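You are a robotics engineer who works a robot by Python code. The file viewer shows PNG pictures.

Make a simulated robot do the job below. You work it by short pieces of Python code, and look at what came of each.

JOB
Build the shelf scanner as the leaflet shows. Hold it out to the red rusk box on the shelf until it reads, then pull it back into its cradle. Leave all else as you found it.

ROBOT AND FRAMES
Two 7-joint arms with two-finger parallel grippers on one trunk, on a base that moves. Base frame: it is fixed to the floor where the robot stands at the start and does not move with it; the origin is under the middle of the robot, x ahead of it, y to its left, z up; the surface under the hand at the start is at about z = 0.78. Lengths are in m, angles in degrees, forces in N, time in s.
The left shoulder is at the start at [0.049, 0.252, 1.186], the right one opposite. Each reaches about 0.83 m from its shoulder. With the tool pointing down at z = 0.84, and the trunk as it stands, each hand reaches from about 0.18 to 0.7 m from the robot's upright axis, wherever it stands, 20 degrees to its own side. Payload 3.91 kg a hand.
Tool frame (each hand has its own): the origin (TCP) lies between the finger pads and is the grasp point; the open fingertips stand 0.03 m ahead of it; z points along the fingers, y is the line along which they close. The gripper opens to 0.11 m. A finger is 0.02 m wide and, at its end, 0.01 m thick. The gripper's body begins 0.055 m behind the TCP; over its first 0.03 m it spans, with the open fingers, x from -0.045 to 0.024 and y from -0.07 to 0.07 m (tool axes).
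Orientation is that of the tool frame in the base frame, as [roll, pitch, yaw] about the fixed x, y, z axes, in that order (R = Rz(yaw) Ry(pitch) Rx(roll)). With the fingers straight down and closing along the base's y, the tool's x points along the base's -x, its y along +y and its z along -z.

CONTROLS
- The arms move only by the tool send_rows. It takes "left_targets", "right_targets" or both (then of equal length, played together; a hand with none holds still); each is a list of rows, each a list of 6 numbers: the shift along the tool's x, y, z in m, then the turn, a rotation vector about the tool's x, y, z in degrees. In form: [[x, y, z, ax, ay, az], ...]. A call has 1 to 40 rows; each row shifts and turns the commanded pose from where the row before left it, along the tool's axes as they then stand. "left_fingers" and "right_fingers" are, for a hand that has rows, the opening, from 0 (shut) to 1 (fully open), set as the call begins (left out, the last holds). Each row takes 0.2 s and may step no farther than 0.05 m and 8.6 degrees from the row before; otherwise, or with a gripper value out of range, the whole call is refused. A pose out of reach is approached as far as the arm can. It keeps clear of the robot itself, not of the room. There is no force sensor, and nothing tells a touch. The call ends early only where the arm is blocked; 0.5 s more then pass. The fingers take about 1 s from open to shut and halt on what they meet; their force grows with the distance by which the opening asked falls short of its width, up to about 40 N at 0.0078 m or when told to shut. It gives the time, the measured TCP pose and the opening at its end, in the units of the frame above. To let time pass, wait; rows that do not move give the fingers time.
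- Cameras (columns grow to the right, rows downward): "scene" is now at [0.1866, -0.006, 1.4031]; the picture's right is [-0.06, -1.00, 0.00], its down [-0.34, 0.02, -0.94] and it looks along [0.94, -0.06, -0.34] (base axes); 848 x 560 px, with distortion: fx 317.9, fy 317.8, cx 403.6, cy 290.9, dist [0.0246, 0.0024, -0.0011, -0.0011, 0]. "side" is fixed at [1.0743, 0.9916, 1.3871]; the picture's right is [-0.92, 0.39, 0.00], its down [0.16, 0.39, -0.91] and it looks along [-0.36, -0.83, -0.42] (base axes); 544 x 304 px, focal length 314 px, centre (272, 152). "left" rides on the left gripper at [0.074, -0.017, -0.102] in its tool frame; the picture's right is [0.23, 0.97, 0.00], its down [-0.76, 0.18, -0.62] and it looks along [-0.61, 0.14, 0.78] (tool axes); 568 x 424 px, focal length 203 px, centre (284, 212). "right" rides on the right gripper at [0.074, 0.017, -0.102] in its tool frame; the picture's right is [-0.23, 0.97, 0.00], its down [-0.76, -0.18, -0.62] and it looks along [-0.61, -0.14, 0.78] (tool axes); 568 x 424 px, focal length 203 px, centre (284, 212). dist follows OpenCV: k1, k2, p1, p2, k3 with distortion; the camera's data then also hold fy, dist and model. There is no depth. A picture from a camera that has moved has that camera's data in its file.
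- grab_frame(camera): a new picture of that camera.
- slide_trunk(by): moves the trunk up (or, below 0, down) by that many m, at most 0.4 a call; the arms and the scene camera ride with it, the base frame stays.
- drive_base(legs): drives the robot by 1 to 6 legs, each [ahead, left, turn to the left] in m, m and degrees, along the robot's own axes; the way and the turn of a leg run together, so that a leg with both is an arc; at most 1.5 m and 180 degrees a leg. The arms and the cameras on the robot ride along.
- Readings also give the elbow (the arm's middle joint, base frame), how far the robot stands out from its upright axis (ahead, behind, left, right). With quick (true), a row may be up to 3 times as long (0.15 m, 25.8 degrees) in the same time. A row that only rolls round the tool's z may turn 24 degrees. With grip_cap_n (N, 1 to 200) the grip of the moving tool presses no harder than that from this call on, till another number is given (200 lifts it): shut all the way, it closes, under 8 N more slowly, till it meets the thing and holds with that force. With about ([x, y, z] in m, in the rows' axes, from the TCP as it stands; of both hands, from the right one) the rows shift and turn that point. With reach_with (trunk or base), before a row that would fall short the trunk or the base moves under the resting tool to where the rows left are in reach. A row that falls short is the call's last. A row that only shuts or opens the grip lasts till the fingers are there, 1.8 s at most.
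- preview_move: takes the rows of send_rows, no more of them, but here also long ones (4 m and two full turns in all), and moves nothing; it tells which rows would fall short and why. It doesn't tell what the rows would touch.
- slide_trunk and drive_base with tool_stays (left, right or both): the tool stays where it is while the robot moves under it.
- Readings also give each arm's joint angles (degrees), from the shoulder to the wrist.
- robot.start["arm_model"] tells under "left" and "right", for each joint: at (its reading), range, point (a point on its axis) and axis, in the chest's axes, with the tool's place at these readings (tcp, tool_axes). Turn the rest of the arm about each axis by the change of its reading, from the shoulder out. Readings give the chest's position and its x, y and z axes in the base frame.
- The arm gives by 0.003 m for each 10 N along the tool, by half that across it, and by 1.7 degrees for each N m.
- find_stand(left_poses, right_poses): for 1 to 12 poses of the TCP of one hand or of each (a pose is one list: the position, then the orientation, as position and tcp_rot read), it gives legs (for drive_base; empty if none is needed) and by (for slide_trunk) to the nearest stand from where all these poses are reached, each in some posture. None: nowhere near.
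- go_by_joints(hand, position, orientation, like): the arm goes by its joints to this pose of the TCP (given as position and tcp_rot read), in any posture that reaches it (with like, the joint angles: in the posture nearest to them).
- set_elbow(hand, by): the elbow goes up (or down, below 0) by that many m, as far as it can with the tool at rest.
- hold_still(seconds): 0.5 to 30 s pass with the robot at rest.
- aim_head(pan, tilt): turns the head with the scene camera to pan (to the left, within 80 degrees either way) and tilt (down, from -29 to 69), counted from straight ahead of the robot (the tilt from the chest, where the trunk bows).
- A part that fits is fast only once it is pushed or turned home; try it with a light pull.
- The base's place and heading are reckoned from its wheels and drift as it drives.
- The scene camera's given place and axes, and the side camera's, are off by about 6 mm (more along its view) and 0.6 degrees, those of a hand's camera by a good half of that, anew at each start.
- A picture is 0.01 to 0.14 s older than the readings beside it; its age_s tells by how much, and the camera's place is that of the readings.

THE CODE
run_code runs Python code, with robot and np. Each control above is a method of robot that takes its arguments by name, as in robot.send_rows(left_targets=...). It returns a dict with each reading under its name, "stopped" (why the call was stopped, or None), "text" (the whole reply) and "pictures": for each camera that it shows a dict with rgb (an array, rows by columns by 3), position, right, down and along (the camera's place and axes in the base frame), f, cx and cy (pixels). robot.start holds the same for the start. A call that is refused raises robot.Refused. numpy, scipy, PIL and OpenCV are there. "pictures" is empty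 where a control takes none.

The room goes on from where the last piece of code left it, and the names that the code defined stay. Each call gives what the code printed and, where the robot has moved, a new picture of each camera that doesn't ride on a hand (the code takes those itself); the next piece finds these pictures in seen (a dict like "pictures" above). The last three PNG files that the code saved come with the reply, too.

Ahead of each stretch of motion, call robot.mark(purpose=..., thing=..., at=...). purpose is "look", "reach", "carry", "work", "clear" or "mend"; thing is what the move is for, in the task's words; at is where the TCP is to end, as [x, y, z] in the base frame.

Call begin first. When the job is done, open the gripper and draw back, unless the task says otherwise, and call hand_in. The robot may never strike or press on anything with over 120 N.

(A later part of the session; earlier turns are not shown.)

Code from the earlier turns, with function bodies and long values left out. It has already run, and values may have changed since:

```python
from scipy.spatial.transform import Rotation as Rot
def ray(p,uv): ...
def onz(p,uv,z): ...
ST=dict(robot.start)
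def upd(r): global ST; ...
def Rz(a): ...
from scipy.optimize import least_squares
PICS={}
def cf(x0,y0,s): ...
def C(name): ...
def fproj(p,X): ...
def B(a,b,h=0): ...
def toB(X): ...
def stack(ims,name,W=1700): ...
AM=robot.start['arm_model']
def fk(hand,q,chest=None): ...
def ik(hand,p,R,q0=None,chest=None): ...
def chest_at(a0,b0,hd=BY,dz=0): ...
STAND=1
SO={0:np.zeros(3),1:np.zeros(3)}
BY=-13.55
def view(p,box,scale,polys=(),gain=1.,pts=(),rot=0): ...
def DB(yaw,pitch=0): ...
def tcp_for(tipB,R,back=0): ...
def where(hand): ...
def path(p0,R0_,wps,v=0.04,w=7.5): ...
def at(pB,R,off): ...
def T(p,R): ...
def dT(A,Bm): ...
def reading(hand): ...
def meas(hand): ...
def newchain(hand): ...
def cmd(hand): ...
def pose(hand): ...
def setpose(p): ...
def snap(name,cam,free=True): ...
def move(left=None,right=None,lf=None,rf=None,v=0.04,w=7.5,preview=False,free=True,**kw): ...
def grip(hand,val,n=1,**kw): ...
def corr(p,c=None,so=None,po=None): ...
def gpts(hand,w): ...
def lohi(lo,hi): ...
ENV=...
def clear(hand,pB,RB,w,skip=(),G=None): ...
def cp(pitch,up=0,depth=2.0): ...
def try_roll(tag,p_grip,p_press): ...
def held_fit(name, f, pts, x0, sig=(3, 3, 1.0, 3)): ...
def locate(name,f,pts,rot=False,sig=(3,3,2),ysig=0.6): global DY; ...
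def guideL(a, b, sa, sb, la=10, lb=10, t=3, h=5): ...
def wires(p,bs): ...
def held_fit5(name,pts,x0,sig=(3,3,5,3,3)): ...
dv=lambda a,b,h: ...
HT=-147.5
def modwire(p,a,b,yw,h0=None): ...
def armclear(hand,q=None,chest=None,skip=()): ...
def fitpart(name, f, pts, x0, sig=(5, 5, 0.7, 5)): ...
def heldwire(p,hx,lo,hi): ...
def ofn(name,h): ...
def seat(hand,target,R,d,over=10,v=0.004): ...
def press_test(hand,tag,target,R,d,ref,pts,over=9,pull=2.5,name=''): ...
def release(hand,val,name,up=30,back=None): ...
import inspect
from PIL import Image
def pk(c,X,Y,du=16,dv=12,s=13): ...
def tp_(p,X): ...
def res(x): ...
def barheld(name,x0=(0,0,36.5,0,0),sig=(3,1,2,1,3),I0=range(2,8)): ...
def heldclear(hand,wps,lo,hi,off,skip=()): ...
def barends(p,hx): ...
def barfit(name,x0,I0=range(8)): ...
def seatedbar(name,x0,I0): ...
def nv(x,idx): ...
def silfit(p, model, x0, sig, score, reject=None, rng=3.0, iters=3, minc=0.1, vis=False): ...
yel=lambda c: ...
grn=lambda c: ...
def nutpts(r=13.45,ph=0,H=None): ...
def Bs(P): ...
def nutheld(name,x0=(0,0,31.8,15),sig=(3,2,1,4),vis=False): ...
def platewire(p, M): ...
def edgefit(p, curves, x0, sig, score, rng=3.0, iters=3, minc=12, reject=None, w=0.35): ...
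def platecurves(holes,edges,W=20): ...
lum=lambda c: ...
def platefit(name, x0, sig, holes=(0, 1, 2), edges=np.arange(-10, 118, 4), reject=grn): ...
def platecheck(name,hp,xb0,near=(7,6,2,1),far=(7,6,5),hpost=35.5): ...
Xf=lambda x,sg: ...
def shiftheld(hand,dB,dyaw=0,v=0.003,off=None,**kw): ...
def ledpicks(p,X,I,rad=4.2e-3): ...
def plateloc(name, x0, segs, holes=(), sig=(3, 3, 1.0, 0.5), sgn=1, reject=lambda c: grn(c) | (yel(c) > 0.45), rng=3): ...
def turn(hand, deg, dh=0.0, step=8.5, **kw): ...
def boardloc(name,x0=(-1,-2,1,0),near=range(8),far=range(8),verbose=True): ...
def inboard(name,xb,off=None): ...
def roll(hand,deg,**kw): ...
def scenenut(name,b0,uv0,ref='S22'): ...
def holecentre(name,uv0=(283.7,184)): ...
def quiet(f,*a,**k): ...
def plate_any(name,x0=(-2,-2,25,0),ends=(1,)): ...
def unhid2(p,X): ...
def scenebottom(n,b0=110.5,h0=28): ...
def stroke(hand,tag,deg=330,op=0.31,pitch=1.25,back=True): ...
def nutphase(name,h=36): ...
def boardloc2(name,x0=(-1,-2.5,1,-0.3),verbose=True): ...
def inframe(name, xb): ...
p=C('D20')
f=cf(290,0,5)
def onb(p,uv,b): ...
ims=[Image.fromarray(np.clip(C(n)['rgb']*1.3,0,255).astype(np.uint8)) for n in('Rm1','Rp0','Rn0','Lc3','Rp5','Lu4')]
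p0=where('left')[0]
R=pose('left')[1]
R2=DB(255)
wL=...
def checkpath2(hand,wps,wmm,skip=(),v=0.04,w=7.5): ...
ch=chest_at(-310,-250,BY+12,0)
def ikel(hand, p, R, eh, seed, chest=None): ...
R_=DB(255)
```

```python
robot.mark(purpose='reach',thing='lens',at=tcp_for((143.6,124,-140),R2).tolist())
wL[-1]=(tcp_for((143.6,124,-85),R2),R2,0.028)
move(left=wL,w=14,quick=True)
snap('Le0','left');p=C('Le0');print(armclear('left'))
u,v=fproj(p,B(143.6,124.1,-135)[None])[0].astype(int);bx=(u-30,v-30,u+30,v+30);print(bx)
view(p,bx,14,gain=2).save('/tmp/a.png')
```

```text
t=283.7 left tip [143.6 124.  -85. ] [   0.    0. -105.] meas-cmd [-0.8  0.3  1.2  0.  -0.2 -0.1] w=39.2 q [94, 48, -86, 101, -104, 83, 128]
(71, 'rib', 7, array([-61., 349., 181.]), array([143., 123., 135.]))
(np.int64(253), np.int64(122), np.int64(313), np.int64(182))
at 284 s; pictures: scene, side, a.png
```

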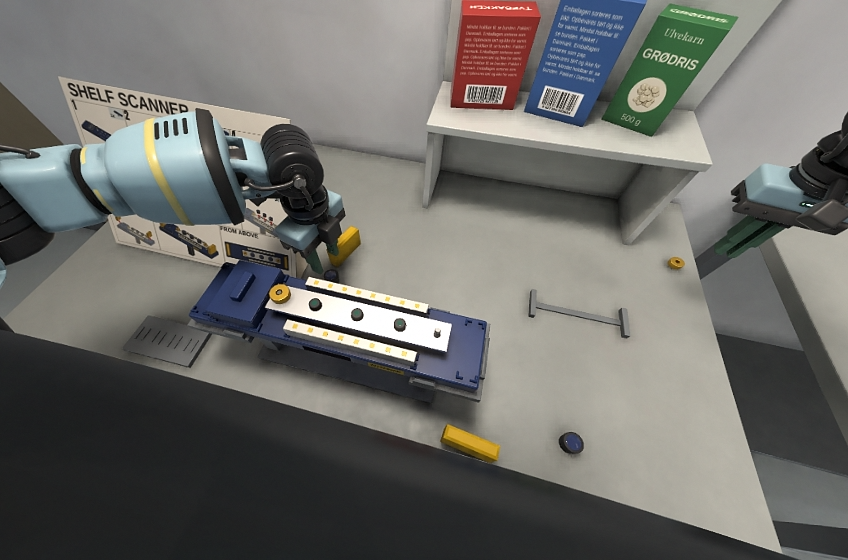

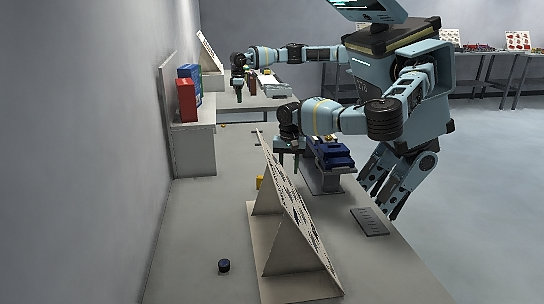

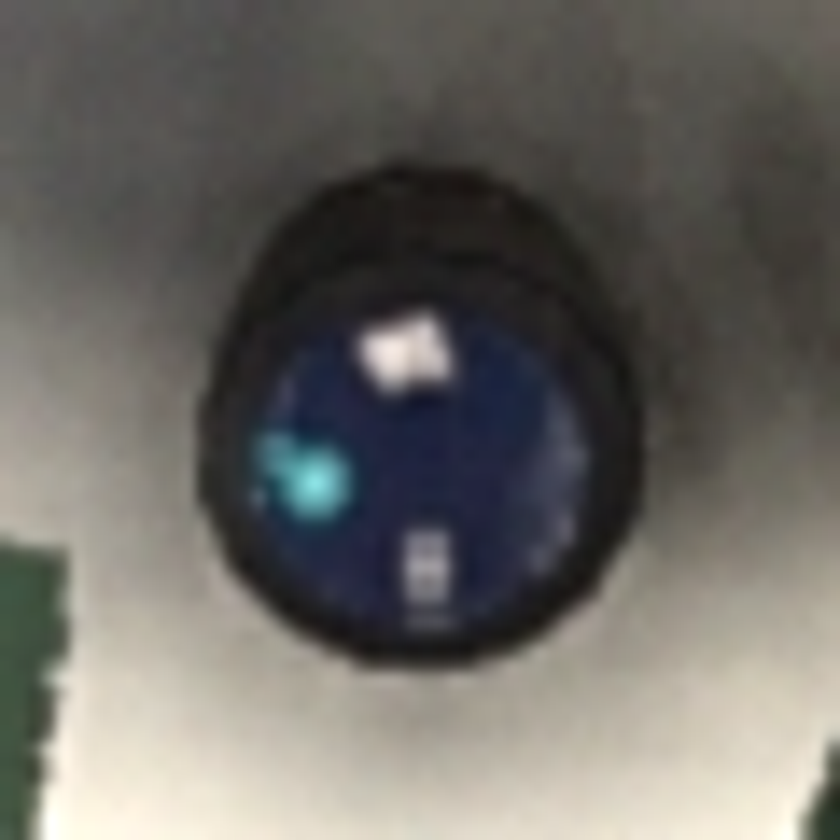

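```python
dark=lambda c:-np.log(c[...,0]+12)
def lenspts(R=14.5,H=21,r=13,h1=6,n=24):
    an=np.linspace(0,2*np.pi,n,endpoint=False);return np.array([[q*np.cos(a),q*np.sin(a),h] for q,h in((r,0),(R,h1),(R,H)) for a in an])
outs=[];ims=[]
for n,c in(('Le0',(143.6,124)),('Lb3',(143.6,124)),('Lv2b',(143.6,124)),('Rp0',(-53.5,-349.6)),('Rm0',(-53.5,-349.6)),('Rm1',(-53.5,-349.6))):
    p=corr(PICS[n],po=np.zeros(6));m=lambda x:Bs(lenspts(x[2],x[3],x[4],x[5])+[x[0],x[1],HT])
    x,O=silfit(p,m,(*c,14.5,21,13,6),(4,4,1.5,4,1.5,2),dark,grn,minc=0.25,vis=True,iters=5);uv=fproj(p,m(x));u,v=uv.mean(0).astype(int)
    ims.append(view(p,(u-22,v-22,u+22,v+22),12,gain=2.2,pts=O,polys=[uv[[*range(k,k+24),k]] for k in(0,24,48)]));outs.append(x)
stack(ims,'/tmp/a.png')
```

```text
sil [143.15 124.54  14.7   19.21  13.5    8.28] 54 rms 0.21
sil [141.02 121.82  14.56  19.4   13.     7.42] 32 rms 0.13
sil [142.83 123.07  14.78  19.15  13.27   6.22] 35 rms 0.12
sil [ -53.   -349.87   14.64   20.     13.29   10.83] 56 rms 0.16
sil [ -52.81 -350.18   14.36   20.06   13.34    7.74] 33 rms 0.13
sil [ -53.58 -349.42   14.35   20.28   13.25   10.88] 43 rms 0.17
at 284 s; pictures: a.png
```

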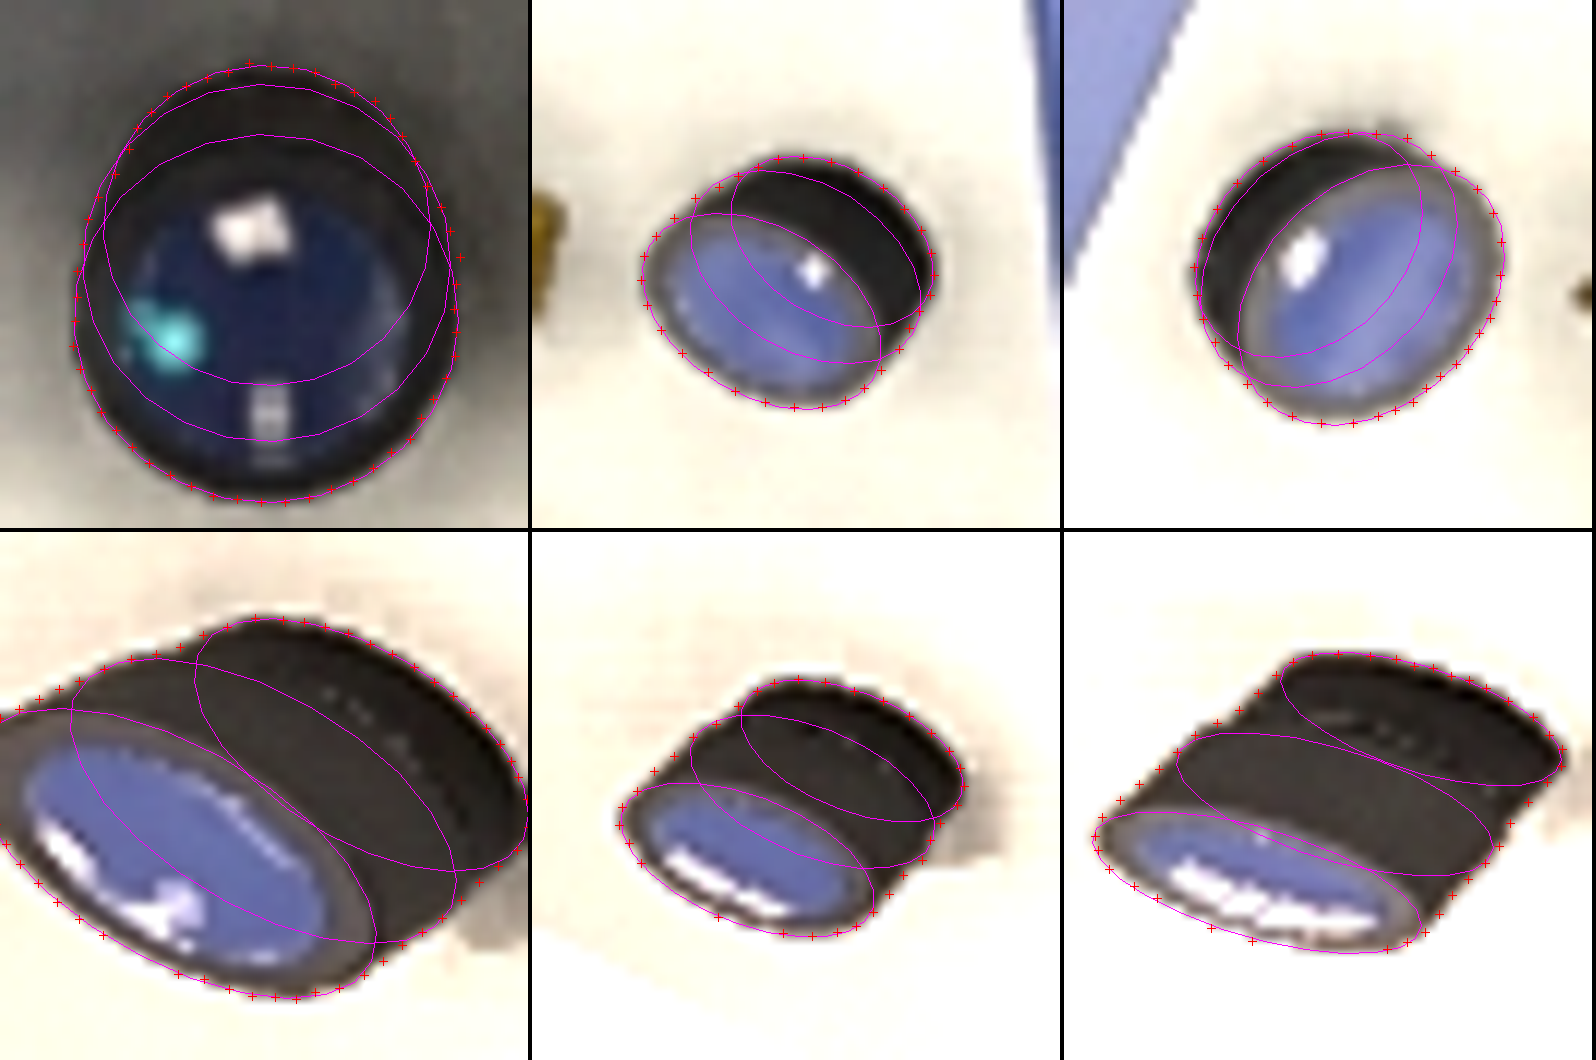

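```python
p=C('Le0');d=dT(cmd('left'),T(*p['tcp']))[:3]
LM=lenspts(14.5,20,13.2,8)
x=silfit(p,lambda x:Bs(LM+x),(143.2,124.5,HT),(3,3,0.7),dark,grn,minc=0.25);print(d)
R=pose('left')[1];tg=np.array([x[0],x[1],HT+7.5])-d*[1,1,0]
move(left=[(tcp_for(tg+[0,0,22],R),R,0.017),(tcp_for(tg,R),R,0.011)])
print(armclear('left'));snap('Le1','left')
def lensheld(name,x0=(0,0,36.5),sig=(3,2,1),vis=True):
    p=C(name);tp,tR=p['tcp'];m=lambda x:tp+(LM*[1,1,-1]+x)@tR.T/1000
    x,O=silfit(p,m,x0,sig,dark,grn,minc=0.25,vis=True);uv=fproj(p,m(x));u,v=uv.mean(0).astype(int)
    if vis: view(p,(u-35,v-35,u+35,v+35),12,polys=[uv[[*range(k,k+24),k]] for k in(0,24,48)],gain=2.2,pts=O).save('/tmp/a.png')
    return x
h1=lensheld('Le1')
```

```text
sil [ 143.19  125.03 -146.93] 56 rms 0.22
[-0.2041  0.0811  0.2936]
t=285.0 left tip [ 143.4  125.  -140. ] [   0.    0. -105.] meas-cmd [-0.2  0.2  0.3  0.  -0.1 -0.2] w=39.2 q [89, 46, -88, 96, -108, 77, 127]
(31, 'cells', 7, array([-62., 341., 156.]), array([143., 124.,  80.]))
sil [-0.42  0.39 36.97] 50 rms 0.52
at 285 s; pictures: scene, side, a.png
```

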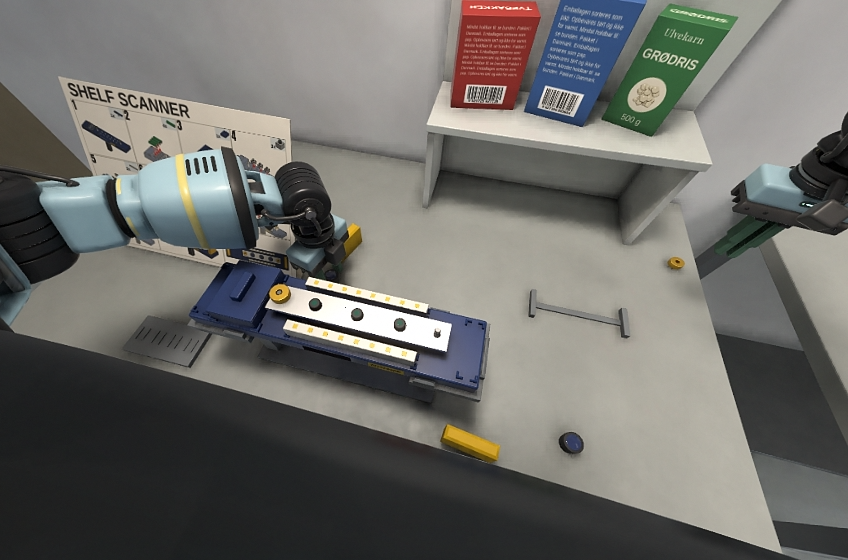

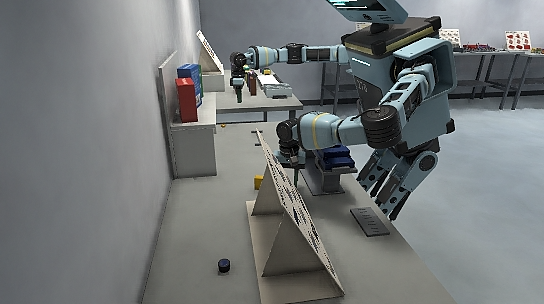

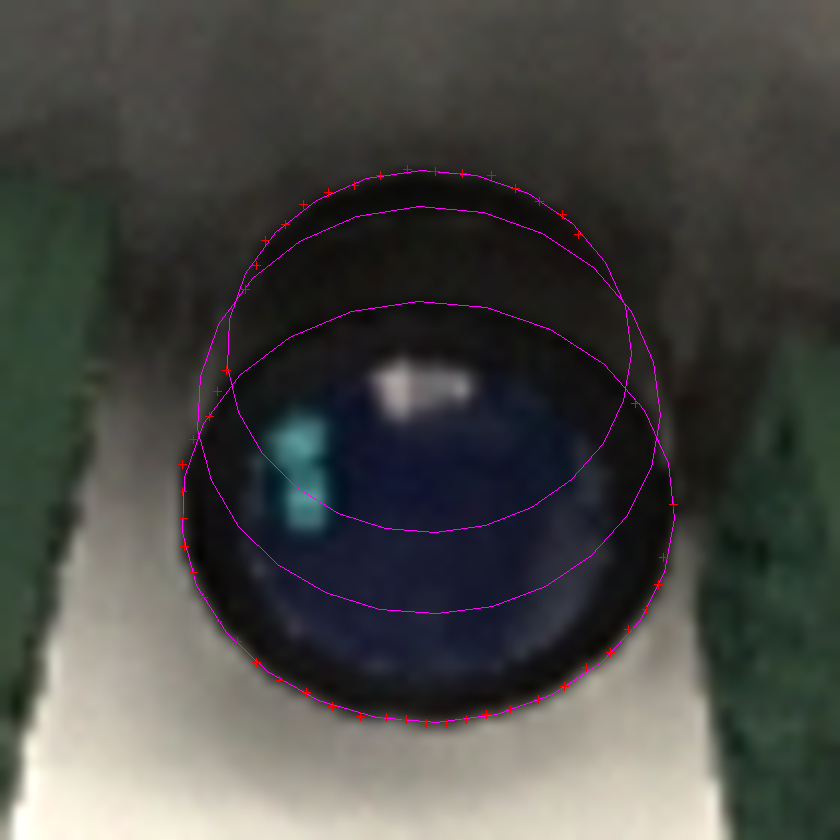

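```python
grip('left',0.0)
robot.mark(purpose='carry',thing='lens',at=tcp_for((130,135,45),R).tolist())
move(left=[(tcp_for((143,125,-70),R),R,0.03),(tcp_for((130,135,45),R),R)])
snap('Le2','left');hl2=lensheld('Le2',h1);HELDL=hl2/1000
def leg(a1,b1,hd1):
    x,y,h=ST['robot x, y, heading'];t=B(a1,b1)[:2]-[x,y];th=BY+hd1-h;v=Rz(-h-th/2)[:2,:2]@t;k=np.radians(th)/2;v=v*(k/np.sin(k) if abs(k)>1e-4 else 1)
    return [float(v[0]),float(v[1]),float(th)]
lg=leg(-310,-250,12);print(lg,np.round(toB(np.r_[ST['robot x, y, heading'][:2],0])))
robot.mark(purpose='reach',thing='second nut',at=tcp_for((366,-570,HT+3),DB(-20)).tolist())
r=upd(robot.drive_base(legs=[lg],tool_stays='right'));print(r['stopped'],r['text'])
STAND+=1;SO[STAND]=np.zeros(3);newchain('left');newchain('right');print(where('left'),where('right'))
snap('S40','scene');snap('Rn1','right');snap('Le3','left')
```

```text
t=285.6 left grip w=28.0 meas-cmd [ 0.4 -0.3  0.4  0.1 -0.1 -0.1] None
t=287.3 left tip [130. 135.  45.] [   0.    0. -105.] meas-cmd [ 0.9  1.9  0.9  0.   0.1 -0.2] w=28.0 q [106, 52, -80, 107, -92, 96, 130]
sil [-2.29 -0.17 38.81] 40 rms 0.2
[0.03123000545295141, -0.12762324563627153, 12.377566655914611] [-354. -126. -929.]
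None clock: 290.7
left_position: [0.5962, 0.0966, 1.0042]
left_tcp_rot: [180.0, -0.1, 73.9]
left_grip_width: 0.028
left_joint angles: [106.1, 52.5, -80.4, 107.5, -91.9, 95.9, 129.9]
left_elbow: [0.3994, 0.3323, 1.1618]
right_position: [0.6053, -0.5641, 0.957]
right_tcp_rot: [179.9, 0.4, 156.6]
right_grip_width: 0.0062
right_joint angles: [102.7, 62.7, -83.6, 95.7, -94.6, 88.4, -125.1]
right_elbow: [0.3283, -0.6994, 1.1566]
trunk travel left (down, up): [-0.441, 0.073]
robot x, y, heading: [0.1105, -0.1547, -1.4]
stands out: [0.554, 0.28, 0.569, 0.602]
chest position: [0.1428, -0.1596, 1.1895]
chest axes: [[0.9275, -0.0223, -0.3733], [0.024, 0.9997, -0.0003], [0.3732, -0.0087, 0.9277]]
head pan, tilt: [15.0, 58.0]
(array([107. , 107.1,  45.6]), array([ -0. ,   0.1, -92.7])) (array([ 270., -534.,   -1.]), array([  0.1,  -0.4, -10. ]))
at 291 s; pictures: scene, side, a.png
```

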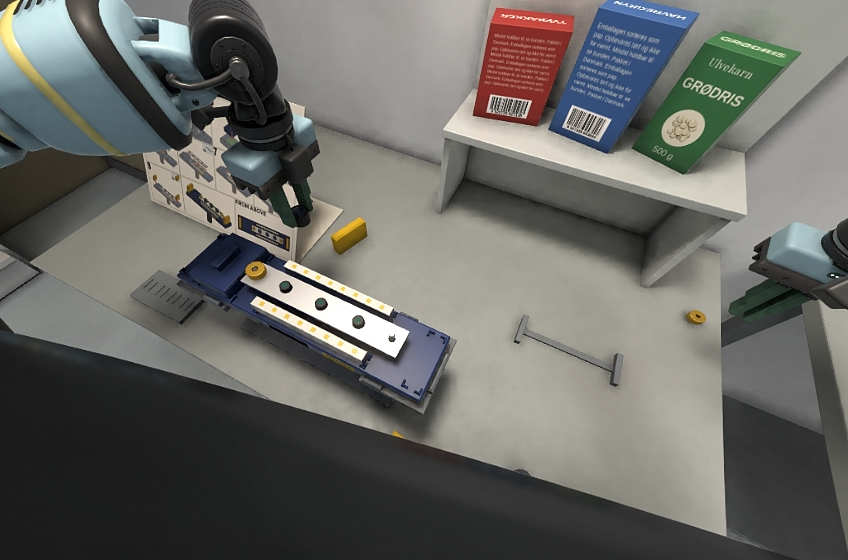

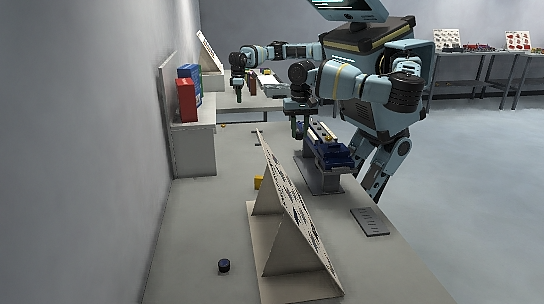

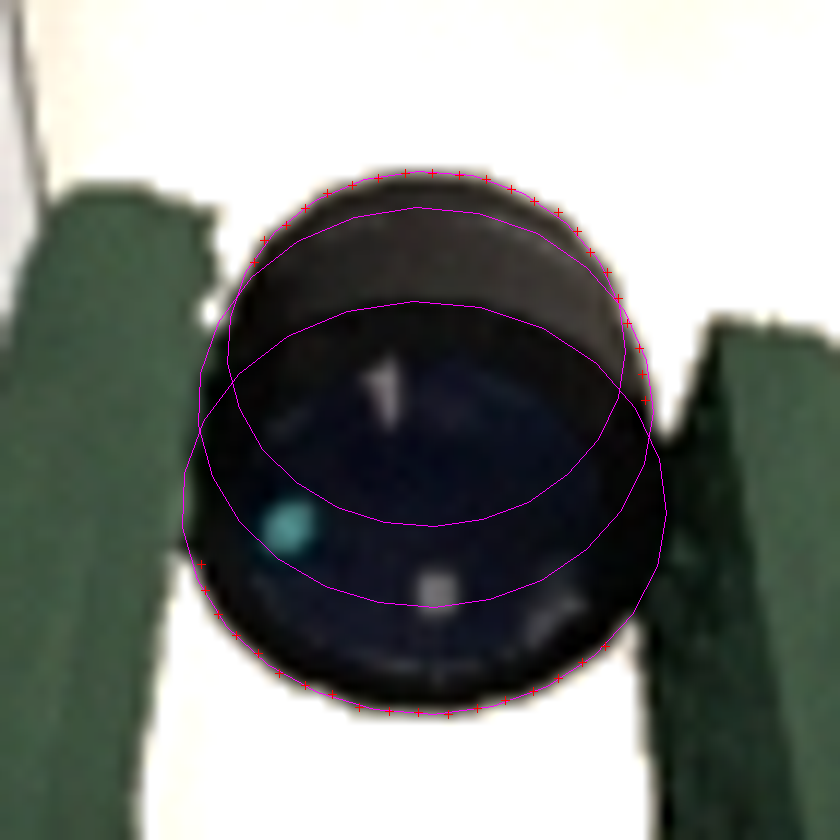

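```python
HELDL=np.array([-1.0,0.0,36.6])/1000
xb=boardloc('S40',(-1,-1,0,0))
p=C('S40');x=silfit(p,lambda x:Bs(nutpts(13.45,x[3],11)+x[:3]),(365,-570,HT,0),(8,8,0.5,10),yel,grn,iters=5)
for n in('Rm1','Rn1','Rn0'):
    p=C(n);u,v=fproj(p,B(366,-570.4,-140)[None])[0].astype(int);print(n,u,v)
stack([view(C('S40'),(680,303,712,331),16,gain=1.2),view(C('Rm1'),(405,210,455,250),14,gain=1.2),view(C('Rn1'),(262,168,312,218),10,gain=1.2)],'/tmp/a.png')
```

```text
S40 board [-0.23 -2.49 -0.8  -0.42] 8 8 med 0.07
sil [ 364.26 -574.88 -147.53   -2.83] 26 rms 0.18
Rm1 430 230
Rn1 289 192
Rn0 287 194
at 291 s; pictures: a.png
```

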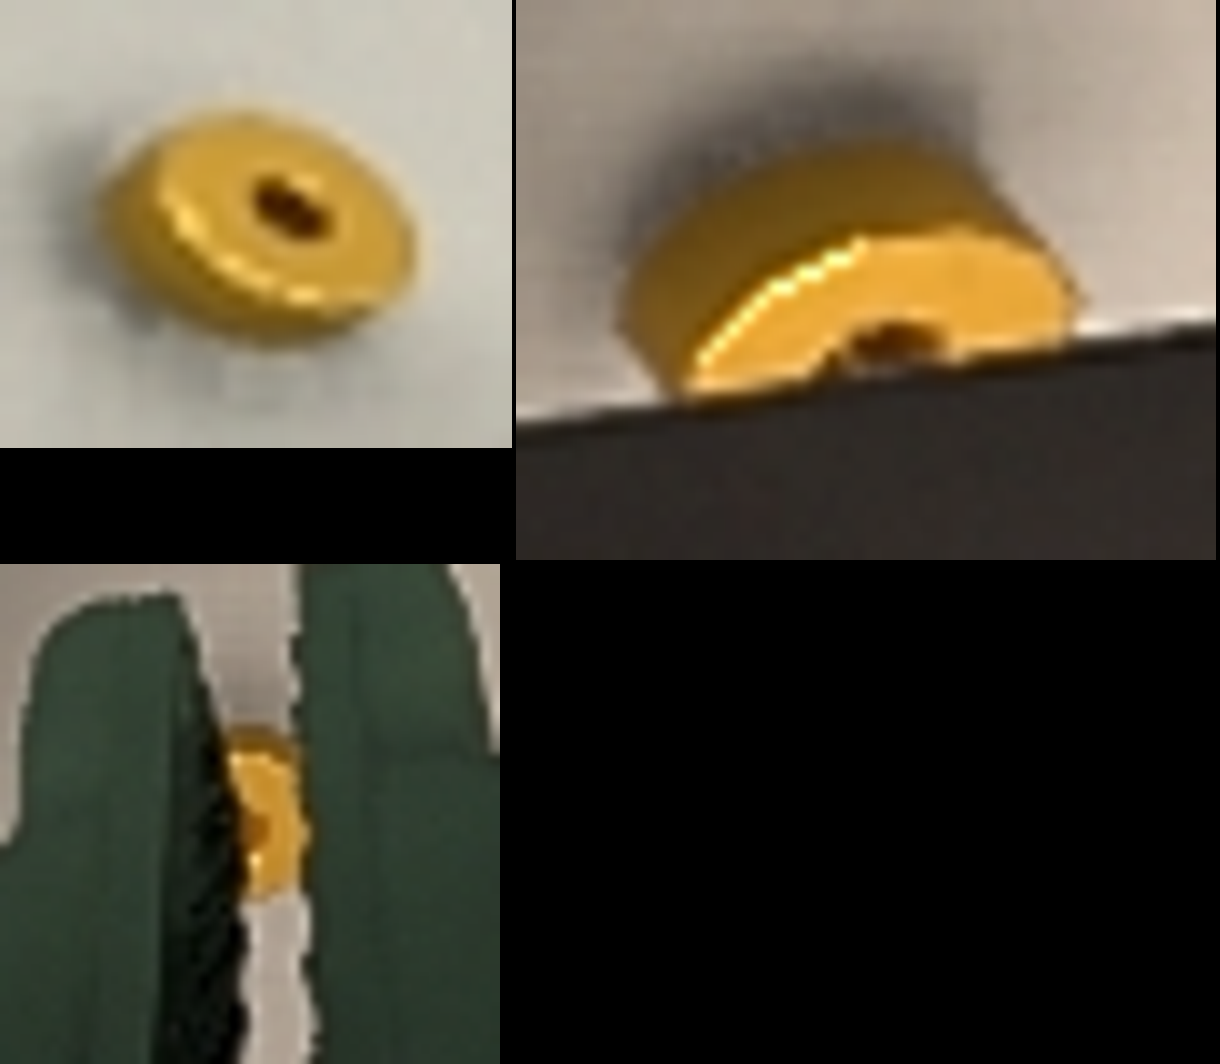

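```python
p=C('Rm1');f=cf(405,210,14)
V=np.array([toB(onz(p,f(u-516,v),B(0,0,-136.3)[2])) for u,v in((690,378),(775,287),(865,240),(985,228),(1050,255),(1085,300))]);c=toB(onz(p,f(885-516,355),B(0,0,-136.3)[2]))
print(np.round(c,1),np.round(np.degrees(np.arctan2(*(V-c)[:,1::-1].T))),np.round(np.linalg.norm(V-c,axis=1),1))
x=silfit(p,lambda x:Bs(nutpts(13.45,x[3],11)+x[:3]),(c[0],c[1],HT,0),(3,3,0.5,20),yel,grn,iters=5)
x=silfit(p,lambda x:Bs(nutpts(13.45,x[3],11)+x[:3]),(c[0],c[1],HT,15),(3,3,0.5,20),yel,grn,iters=5)
```

```text
[ 364.  -573.3 -136.3] [151. 108.  80.  45.  15. -14.] [13.6 13.1 13.4 12.9 12.5 13.2]
sil [ 363.47 -575.9  -147.95   -8.45] 33 rms 0.54
sil [ 363.45 -575.72 -147.77   19.67] 32 rms 0.45
at 291 s; pictures: none, as the robot has not moved
```

```python
R=DB(-27)
wR=[(tcp_for((335,-568,-45),DB(-22)),DB(-22)),(tcp_for((364,-575,HT+45),R),R,0.028)]
checkpath2('right',wR,40);r=move(right=wR+[(tcp_for((364,-575,HT+3),R),R)],preview=True)
if 'every row' in r['text']:
    move(right=wR,rf=0.36);snap('Rn2','right');p=C('Rn2');print(armclear('right'))
    x,O=silfit(p,lambda x:Bs(nutpts(13.45,x[3],11)+x[:3]),(364,-575,HT,18),(4,4,0.7,8),yel,grn,iters=5,vis=True)
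    uv=fproj(p,Bs(nutpts(13.45,x[3],11)+x[:3]));u,v=uv.mean(0).astype(int)
    stack([view(p,(u-25,v-25,u+25,v+25),16,gain=1.3,polys=pl) for pl in([uv[[*range(12),0]],uv[[*range(12,24),12]]],[])],'/tmp/a.png')
    d=dT(cmd('right'),T(*p['tcp']))[:3];print(d)
```

```text
least room 29.8 shelf body row 3 of 6 [56, 38, 30, 29, 30, 39]
8 rows: every row is in reach
t=292.4 right tip [ 363.8 -576.3 -103. ] [ -0.1   0.  -27. ] meas-cmd [-0.1 -2.4 -1.  -0.1  0.1  0. ] w=39.4 q [95, 48, -84, 58, -96, 78, -131]
(53, 'shelf', 11, array([  75., -663.,  183.]), array([ 364., -577.,  115.]))
sil [ 364.6  -575.   -148.88   18.81] 54 rms 0.23
[ 0.003  -0.2792 -0.1105]
at 292 s; pictures: scene, side, a.png
```

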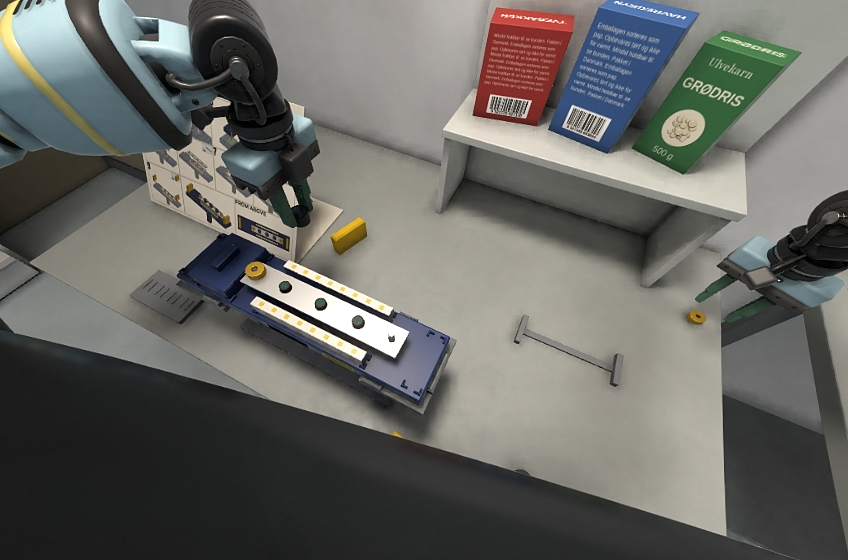

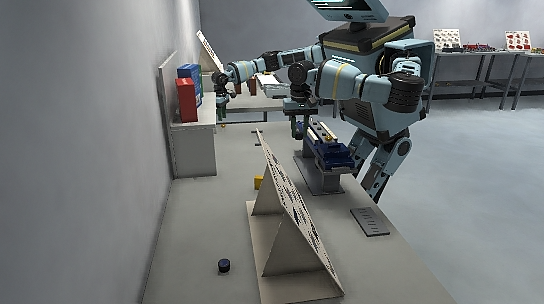

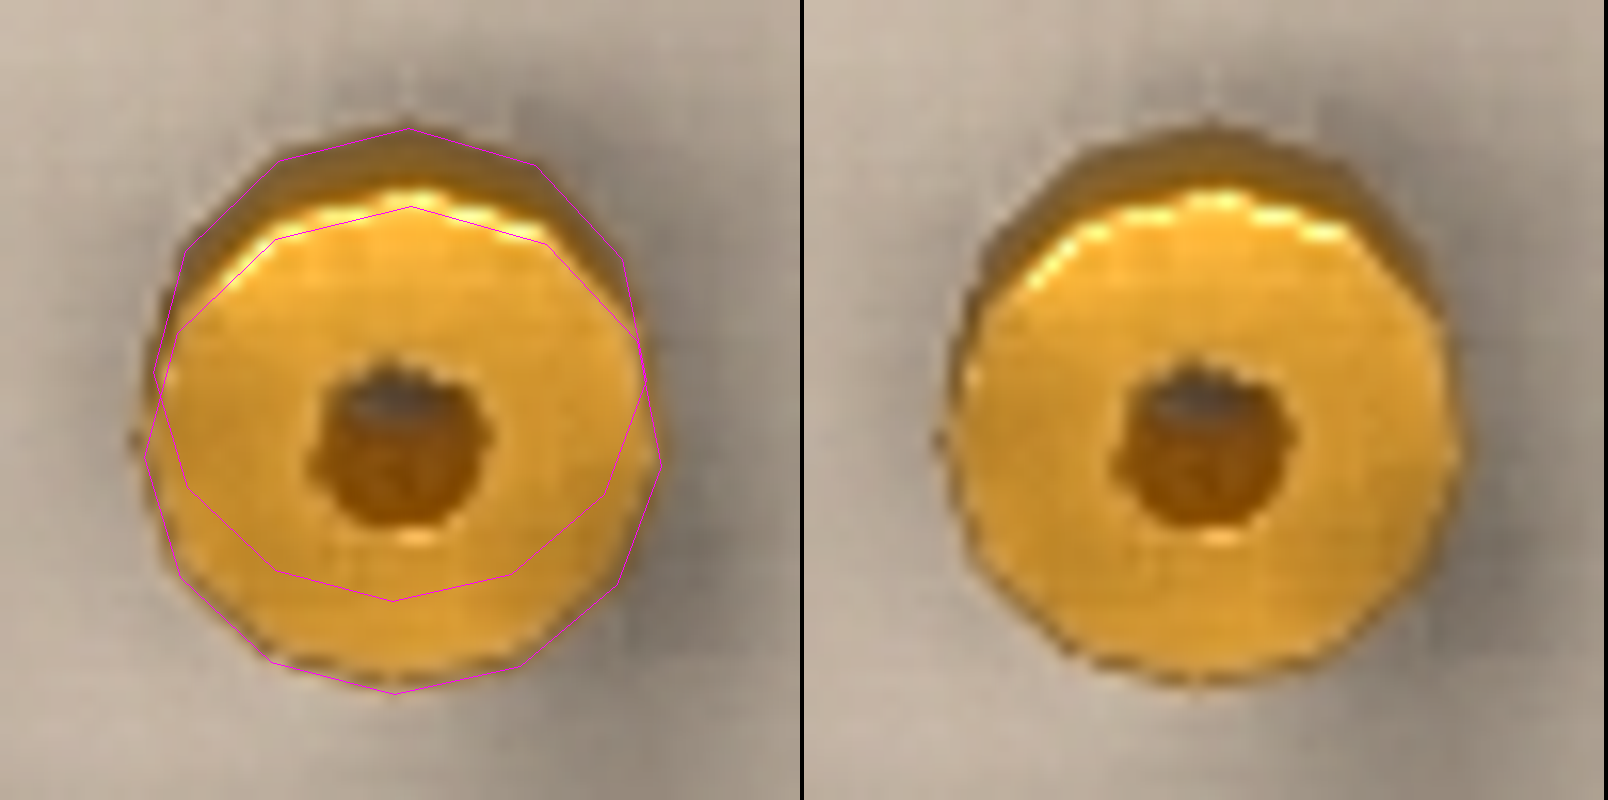

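```python
x=silfit(p,lambda x:Bs(nutpts(x[4],x[3],10)+x[:3]),(364,-575,HT+2.3,18.8,13.4),(4,4,0.4,3,0.4),yel,grn,iters=4)
R=DB(x[3]-15-30);tg=np.array([x[0],x[1]+0.6,HT+4])-d
move(right=[(tcp_for(tg+[0,0,20],R),R,0.012),(tcp_for(tg,R),R,0.011)])
snap('Rn3','right');print(armclear('right'))
def nutheld2(name,x0=(0,0,30.5,15,13.4),sig=(3,2,0.7,4,0.3)):
    p=C(name);tp,tR=p['tcp'];m=lambda x:tp+(nutpts(x[4],x[3],10)*[1,1,-1]+x[:3])@tR.T/1000
    x,O=silfit(p,m,x0,sig,yel,grn,vis=True);u,v=fproj(p,m(x)).mean(0).astype(int);uv=fproj(p,m(x))
    view(p,(u-35,v-35,u+35,v+35),12,polys=[uv[[*range(12),0]],uv[[*range(12,24),12]]],gain=1.3,pts=O).save('/tmp/a.png');return x
h1=nutheld2('Rn3')
```

```text
sil [ 363.55 -574.2  -145.26   18.7    13.26] 54 rms 0.18
t=293.5 right tip [ 363.7 -572.6 -143.3] [ -0.    0.  -26.4] meas-cmd [ 0.5  2.1  0.4 -0.1  0.1 -0.2] w=39.4 q [91, 45, -84, 54, -97, 74, -132]
(36, 'shelf', 11, array([  78., -649.,  164.]), array([ 363., -571.,   76.]))
sil [-0.25 -2.34 30.84 14.26 13.29] 64 rms 0.26
at 294 s; pictures: scene, side, a.png
```

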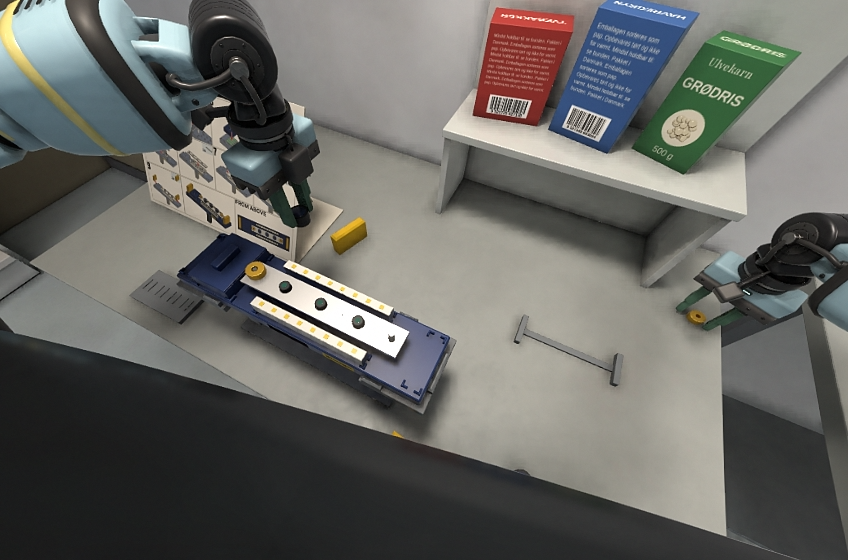

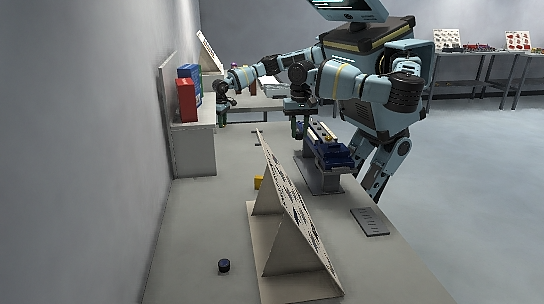

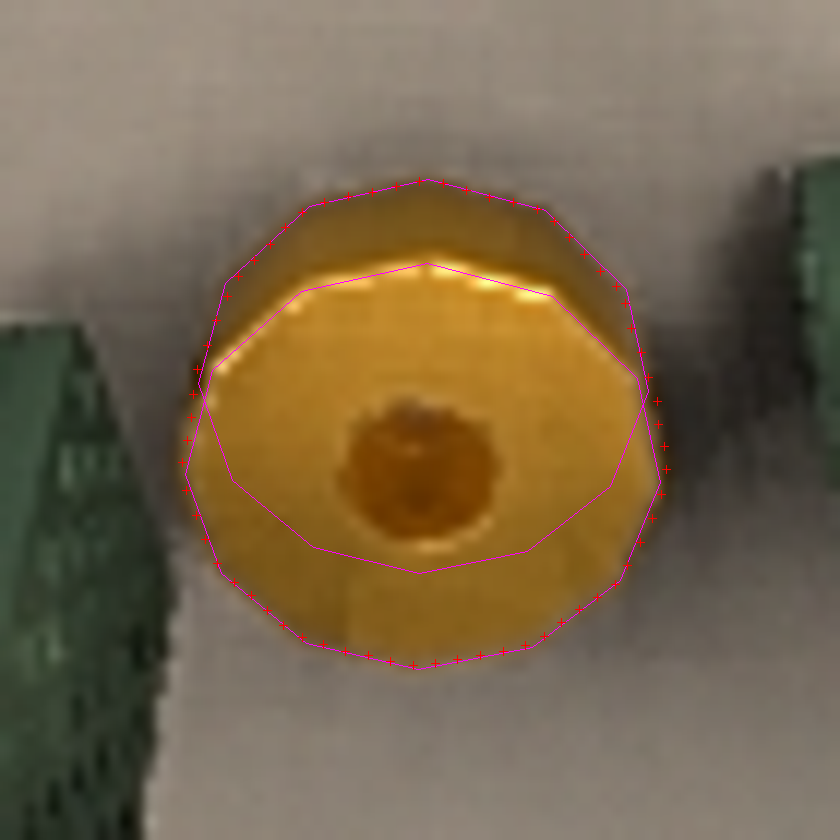

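```python
grip('right',0.0);snap('Rn4','right',False);hn=nutheld2('Rn4',(h1[0],0,h1[2],15,13.3),(2,1,0.3,4,0.1))
HELD=np.array([hn[0],0.15,hn[2]+2.5])/1000
R=pose('right')[1];Rn=DB(99)
wR=[(tcp_for((360,-572,HT+45),R),R,0.025),(tcp_for((270,-500,0),DB(-5)),DB(-5)),(tcp_for((130,-290,70),DB(45)),DB(45)),(tcp_for((25,-135,78),DB(90)),DB(90)),(at((0,-114,62),Rn,HELD),Rn),(at((-1,-114,43),Rn,HELD),Rn,0.012)]
checkpath2('right',wR,26,w=8.4);move(right=wR,preview=True,w=8.4,v=0.045)
q,e=ik('right',*wR[-1][:2],[115,1,-90,107,-90,88,-160]);print(np.round(q),e)
```

```text
t=294.1 right grip w=24.0 meas-cmd [ 0.3  1.2  0.5 -0.1 -0.  -0.1] None
sil [ 0.31  0.32 30.94 10.04 13.2 ] 41 rms 0.18
least room 10.1 postR tip row 22 of 23 [32, 37, 17, 33, 46, 72, 96, 99, 99, 99, 99, 99, 99, 99, 86, 72, 68, 51, 40, 34, 27, 19, 10]
22 rows: every row is in reach
[ 118.    1.  -93.  107.  -85.   86. -161.] 0.00020949455359321504
at 294 s; pictures: scene, side, a.png
```

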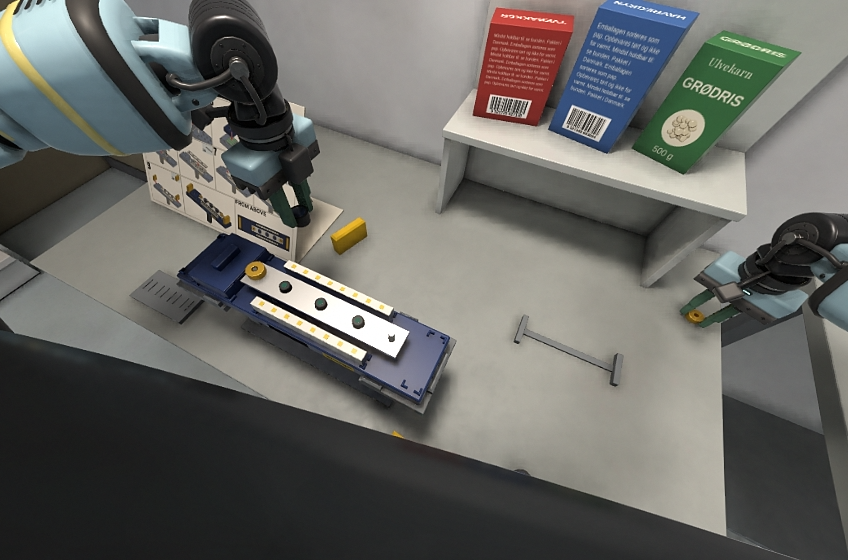

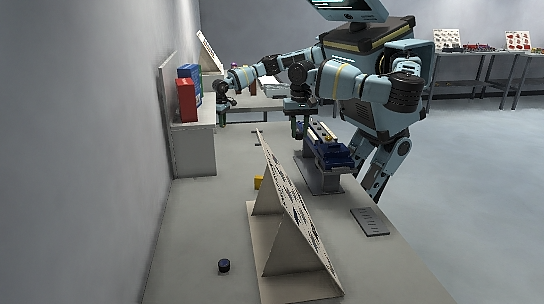

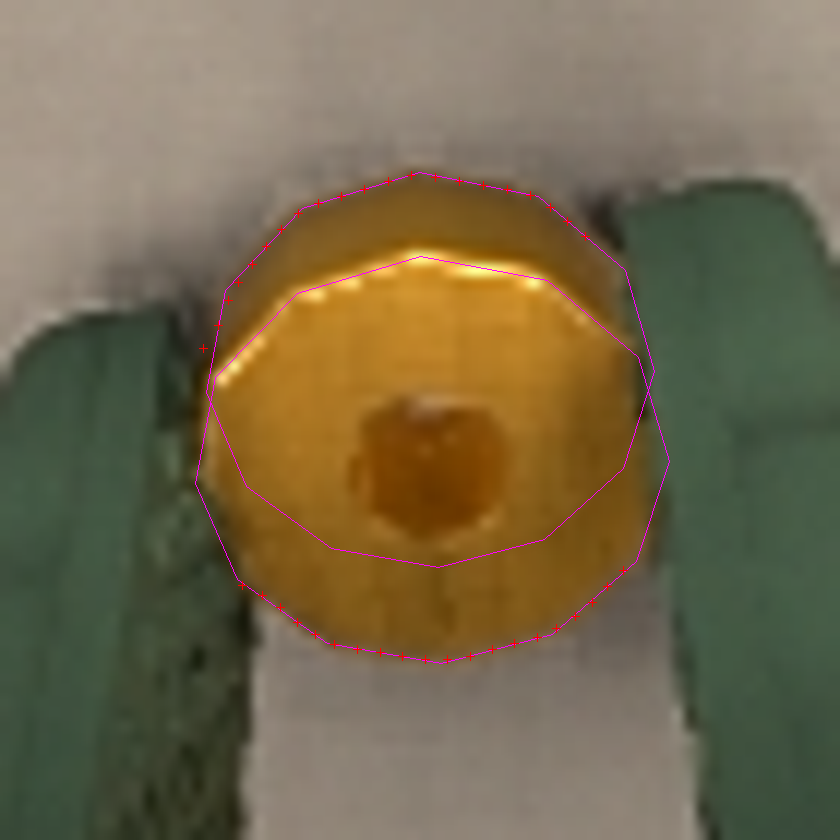

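```python
wR=[(tcp_for((355,-576,HT+40),R),R,0.025),(tcp_for((280,-535,-30),DB(-15)),DB(-15))]+wR[2:]
checkpath2('right',wR,26,w=8.4)
robot.mark(purpose='carry',thing='second nut',at=at((-1,-114,29),Rn,HELD).tolist())
move(right=wR,w=8.4,v=0.045)
snap('Rn5','right');p=C('Rn5')
view(p,(170,80,400,260),7,gain=1.2).save('/tmp/a.png')
```

```text
least room 10.1 postR tip row 22 of 23 [34, 43, 29, 43, 59, 79, 99, 99, 99, 99, 99, 99, 99, 99, 86, 72, 68, 51, 40, 34, 27, 19, 10]
t=299.1 right tip [  -1.7 -114.1   48.5] [-0.  -0.1 99.1] meas-cmd [-1.5 -0.3  1.8  0.4 -0.   0.2] w=0.0 q [109, 1, -85, 108, -92, 96, -160]
at 299 s; pictures: scene, side, a.png
```

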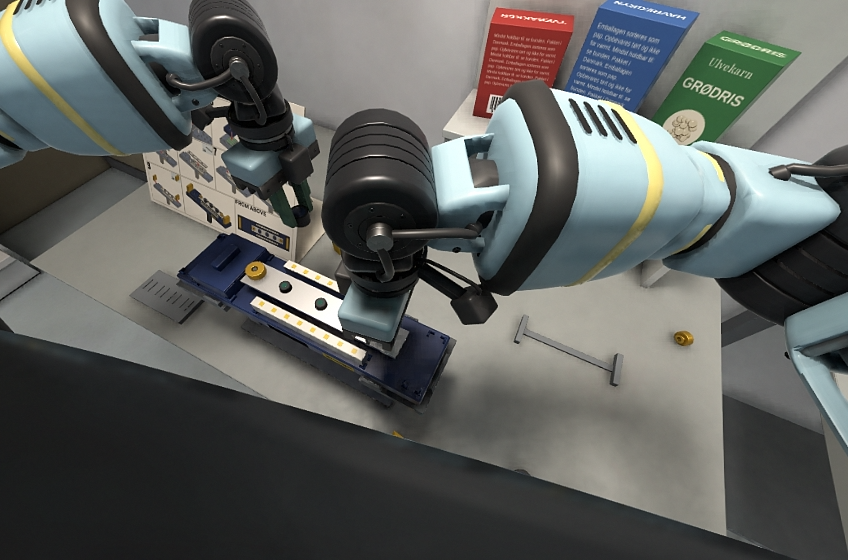

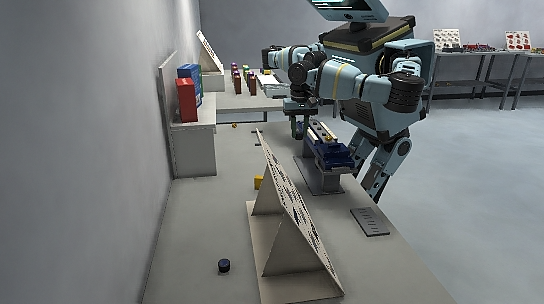

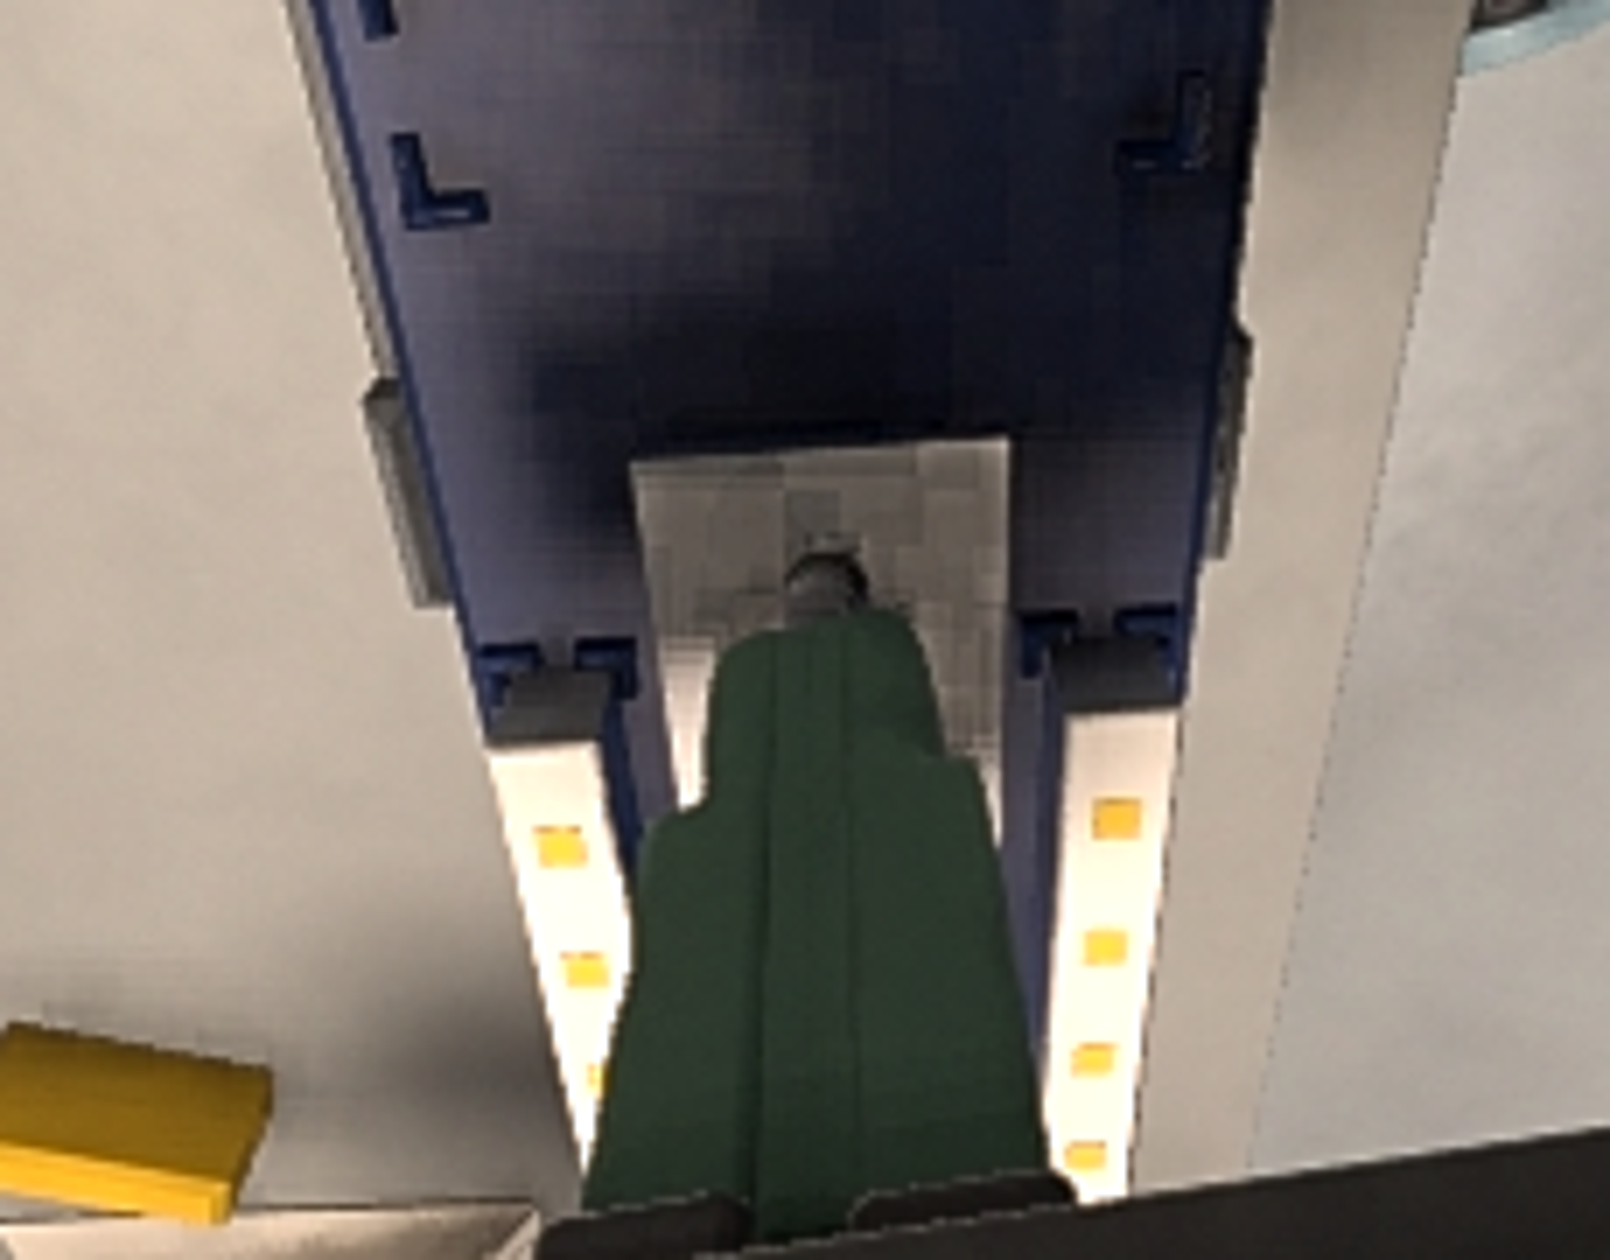

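```python
snap('S41','scene');snap('D21','side');p=C('S41')
stack([view(p,(665,323,701,355),22,gain=1.3),view(C('S40'),(678,301,714,333),22,gain=1.3),view(C('D21'),(222,116,246,136),25,gain=1.3)],'/tmp/a.png')
print(toB(onz(p,(683.5,338.5),B(0,0,-141)[2])))
```

```text
[ 304.5518 -555.1611 -141.    ]
at 299 s; pictures: a.png
```

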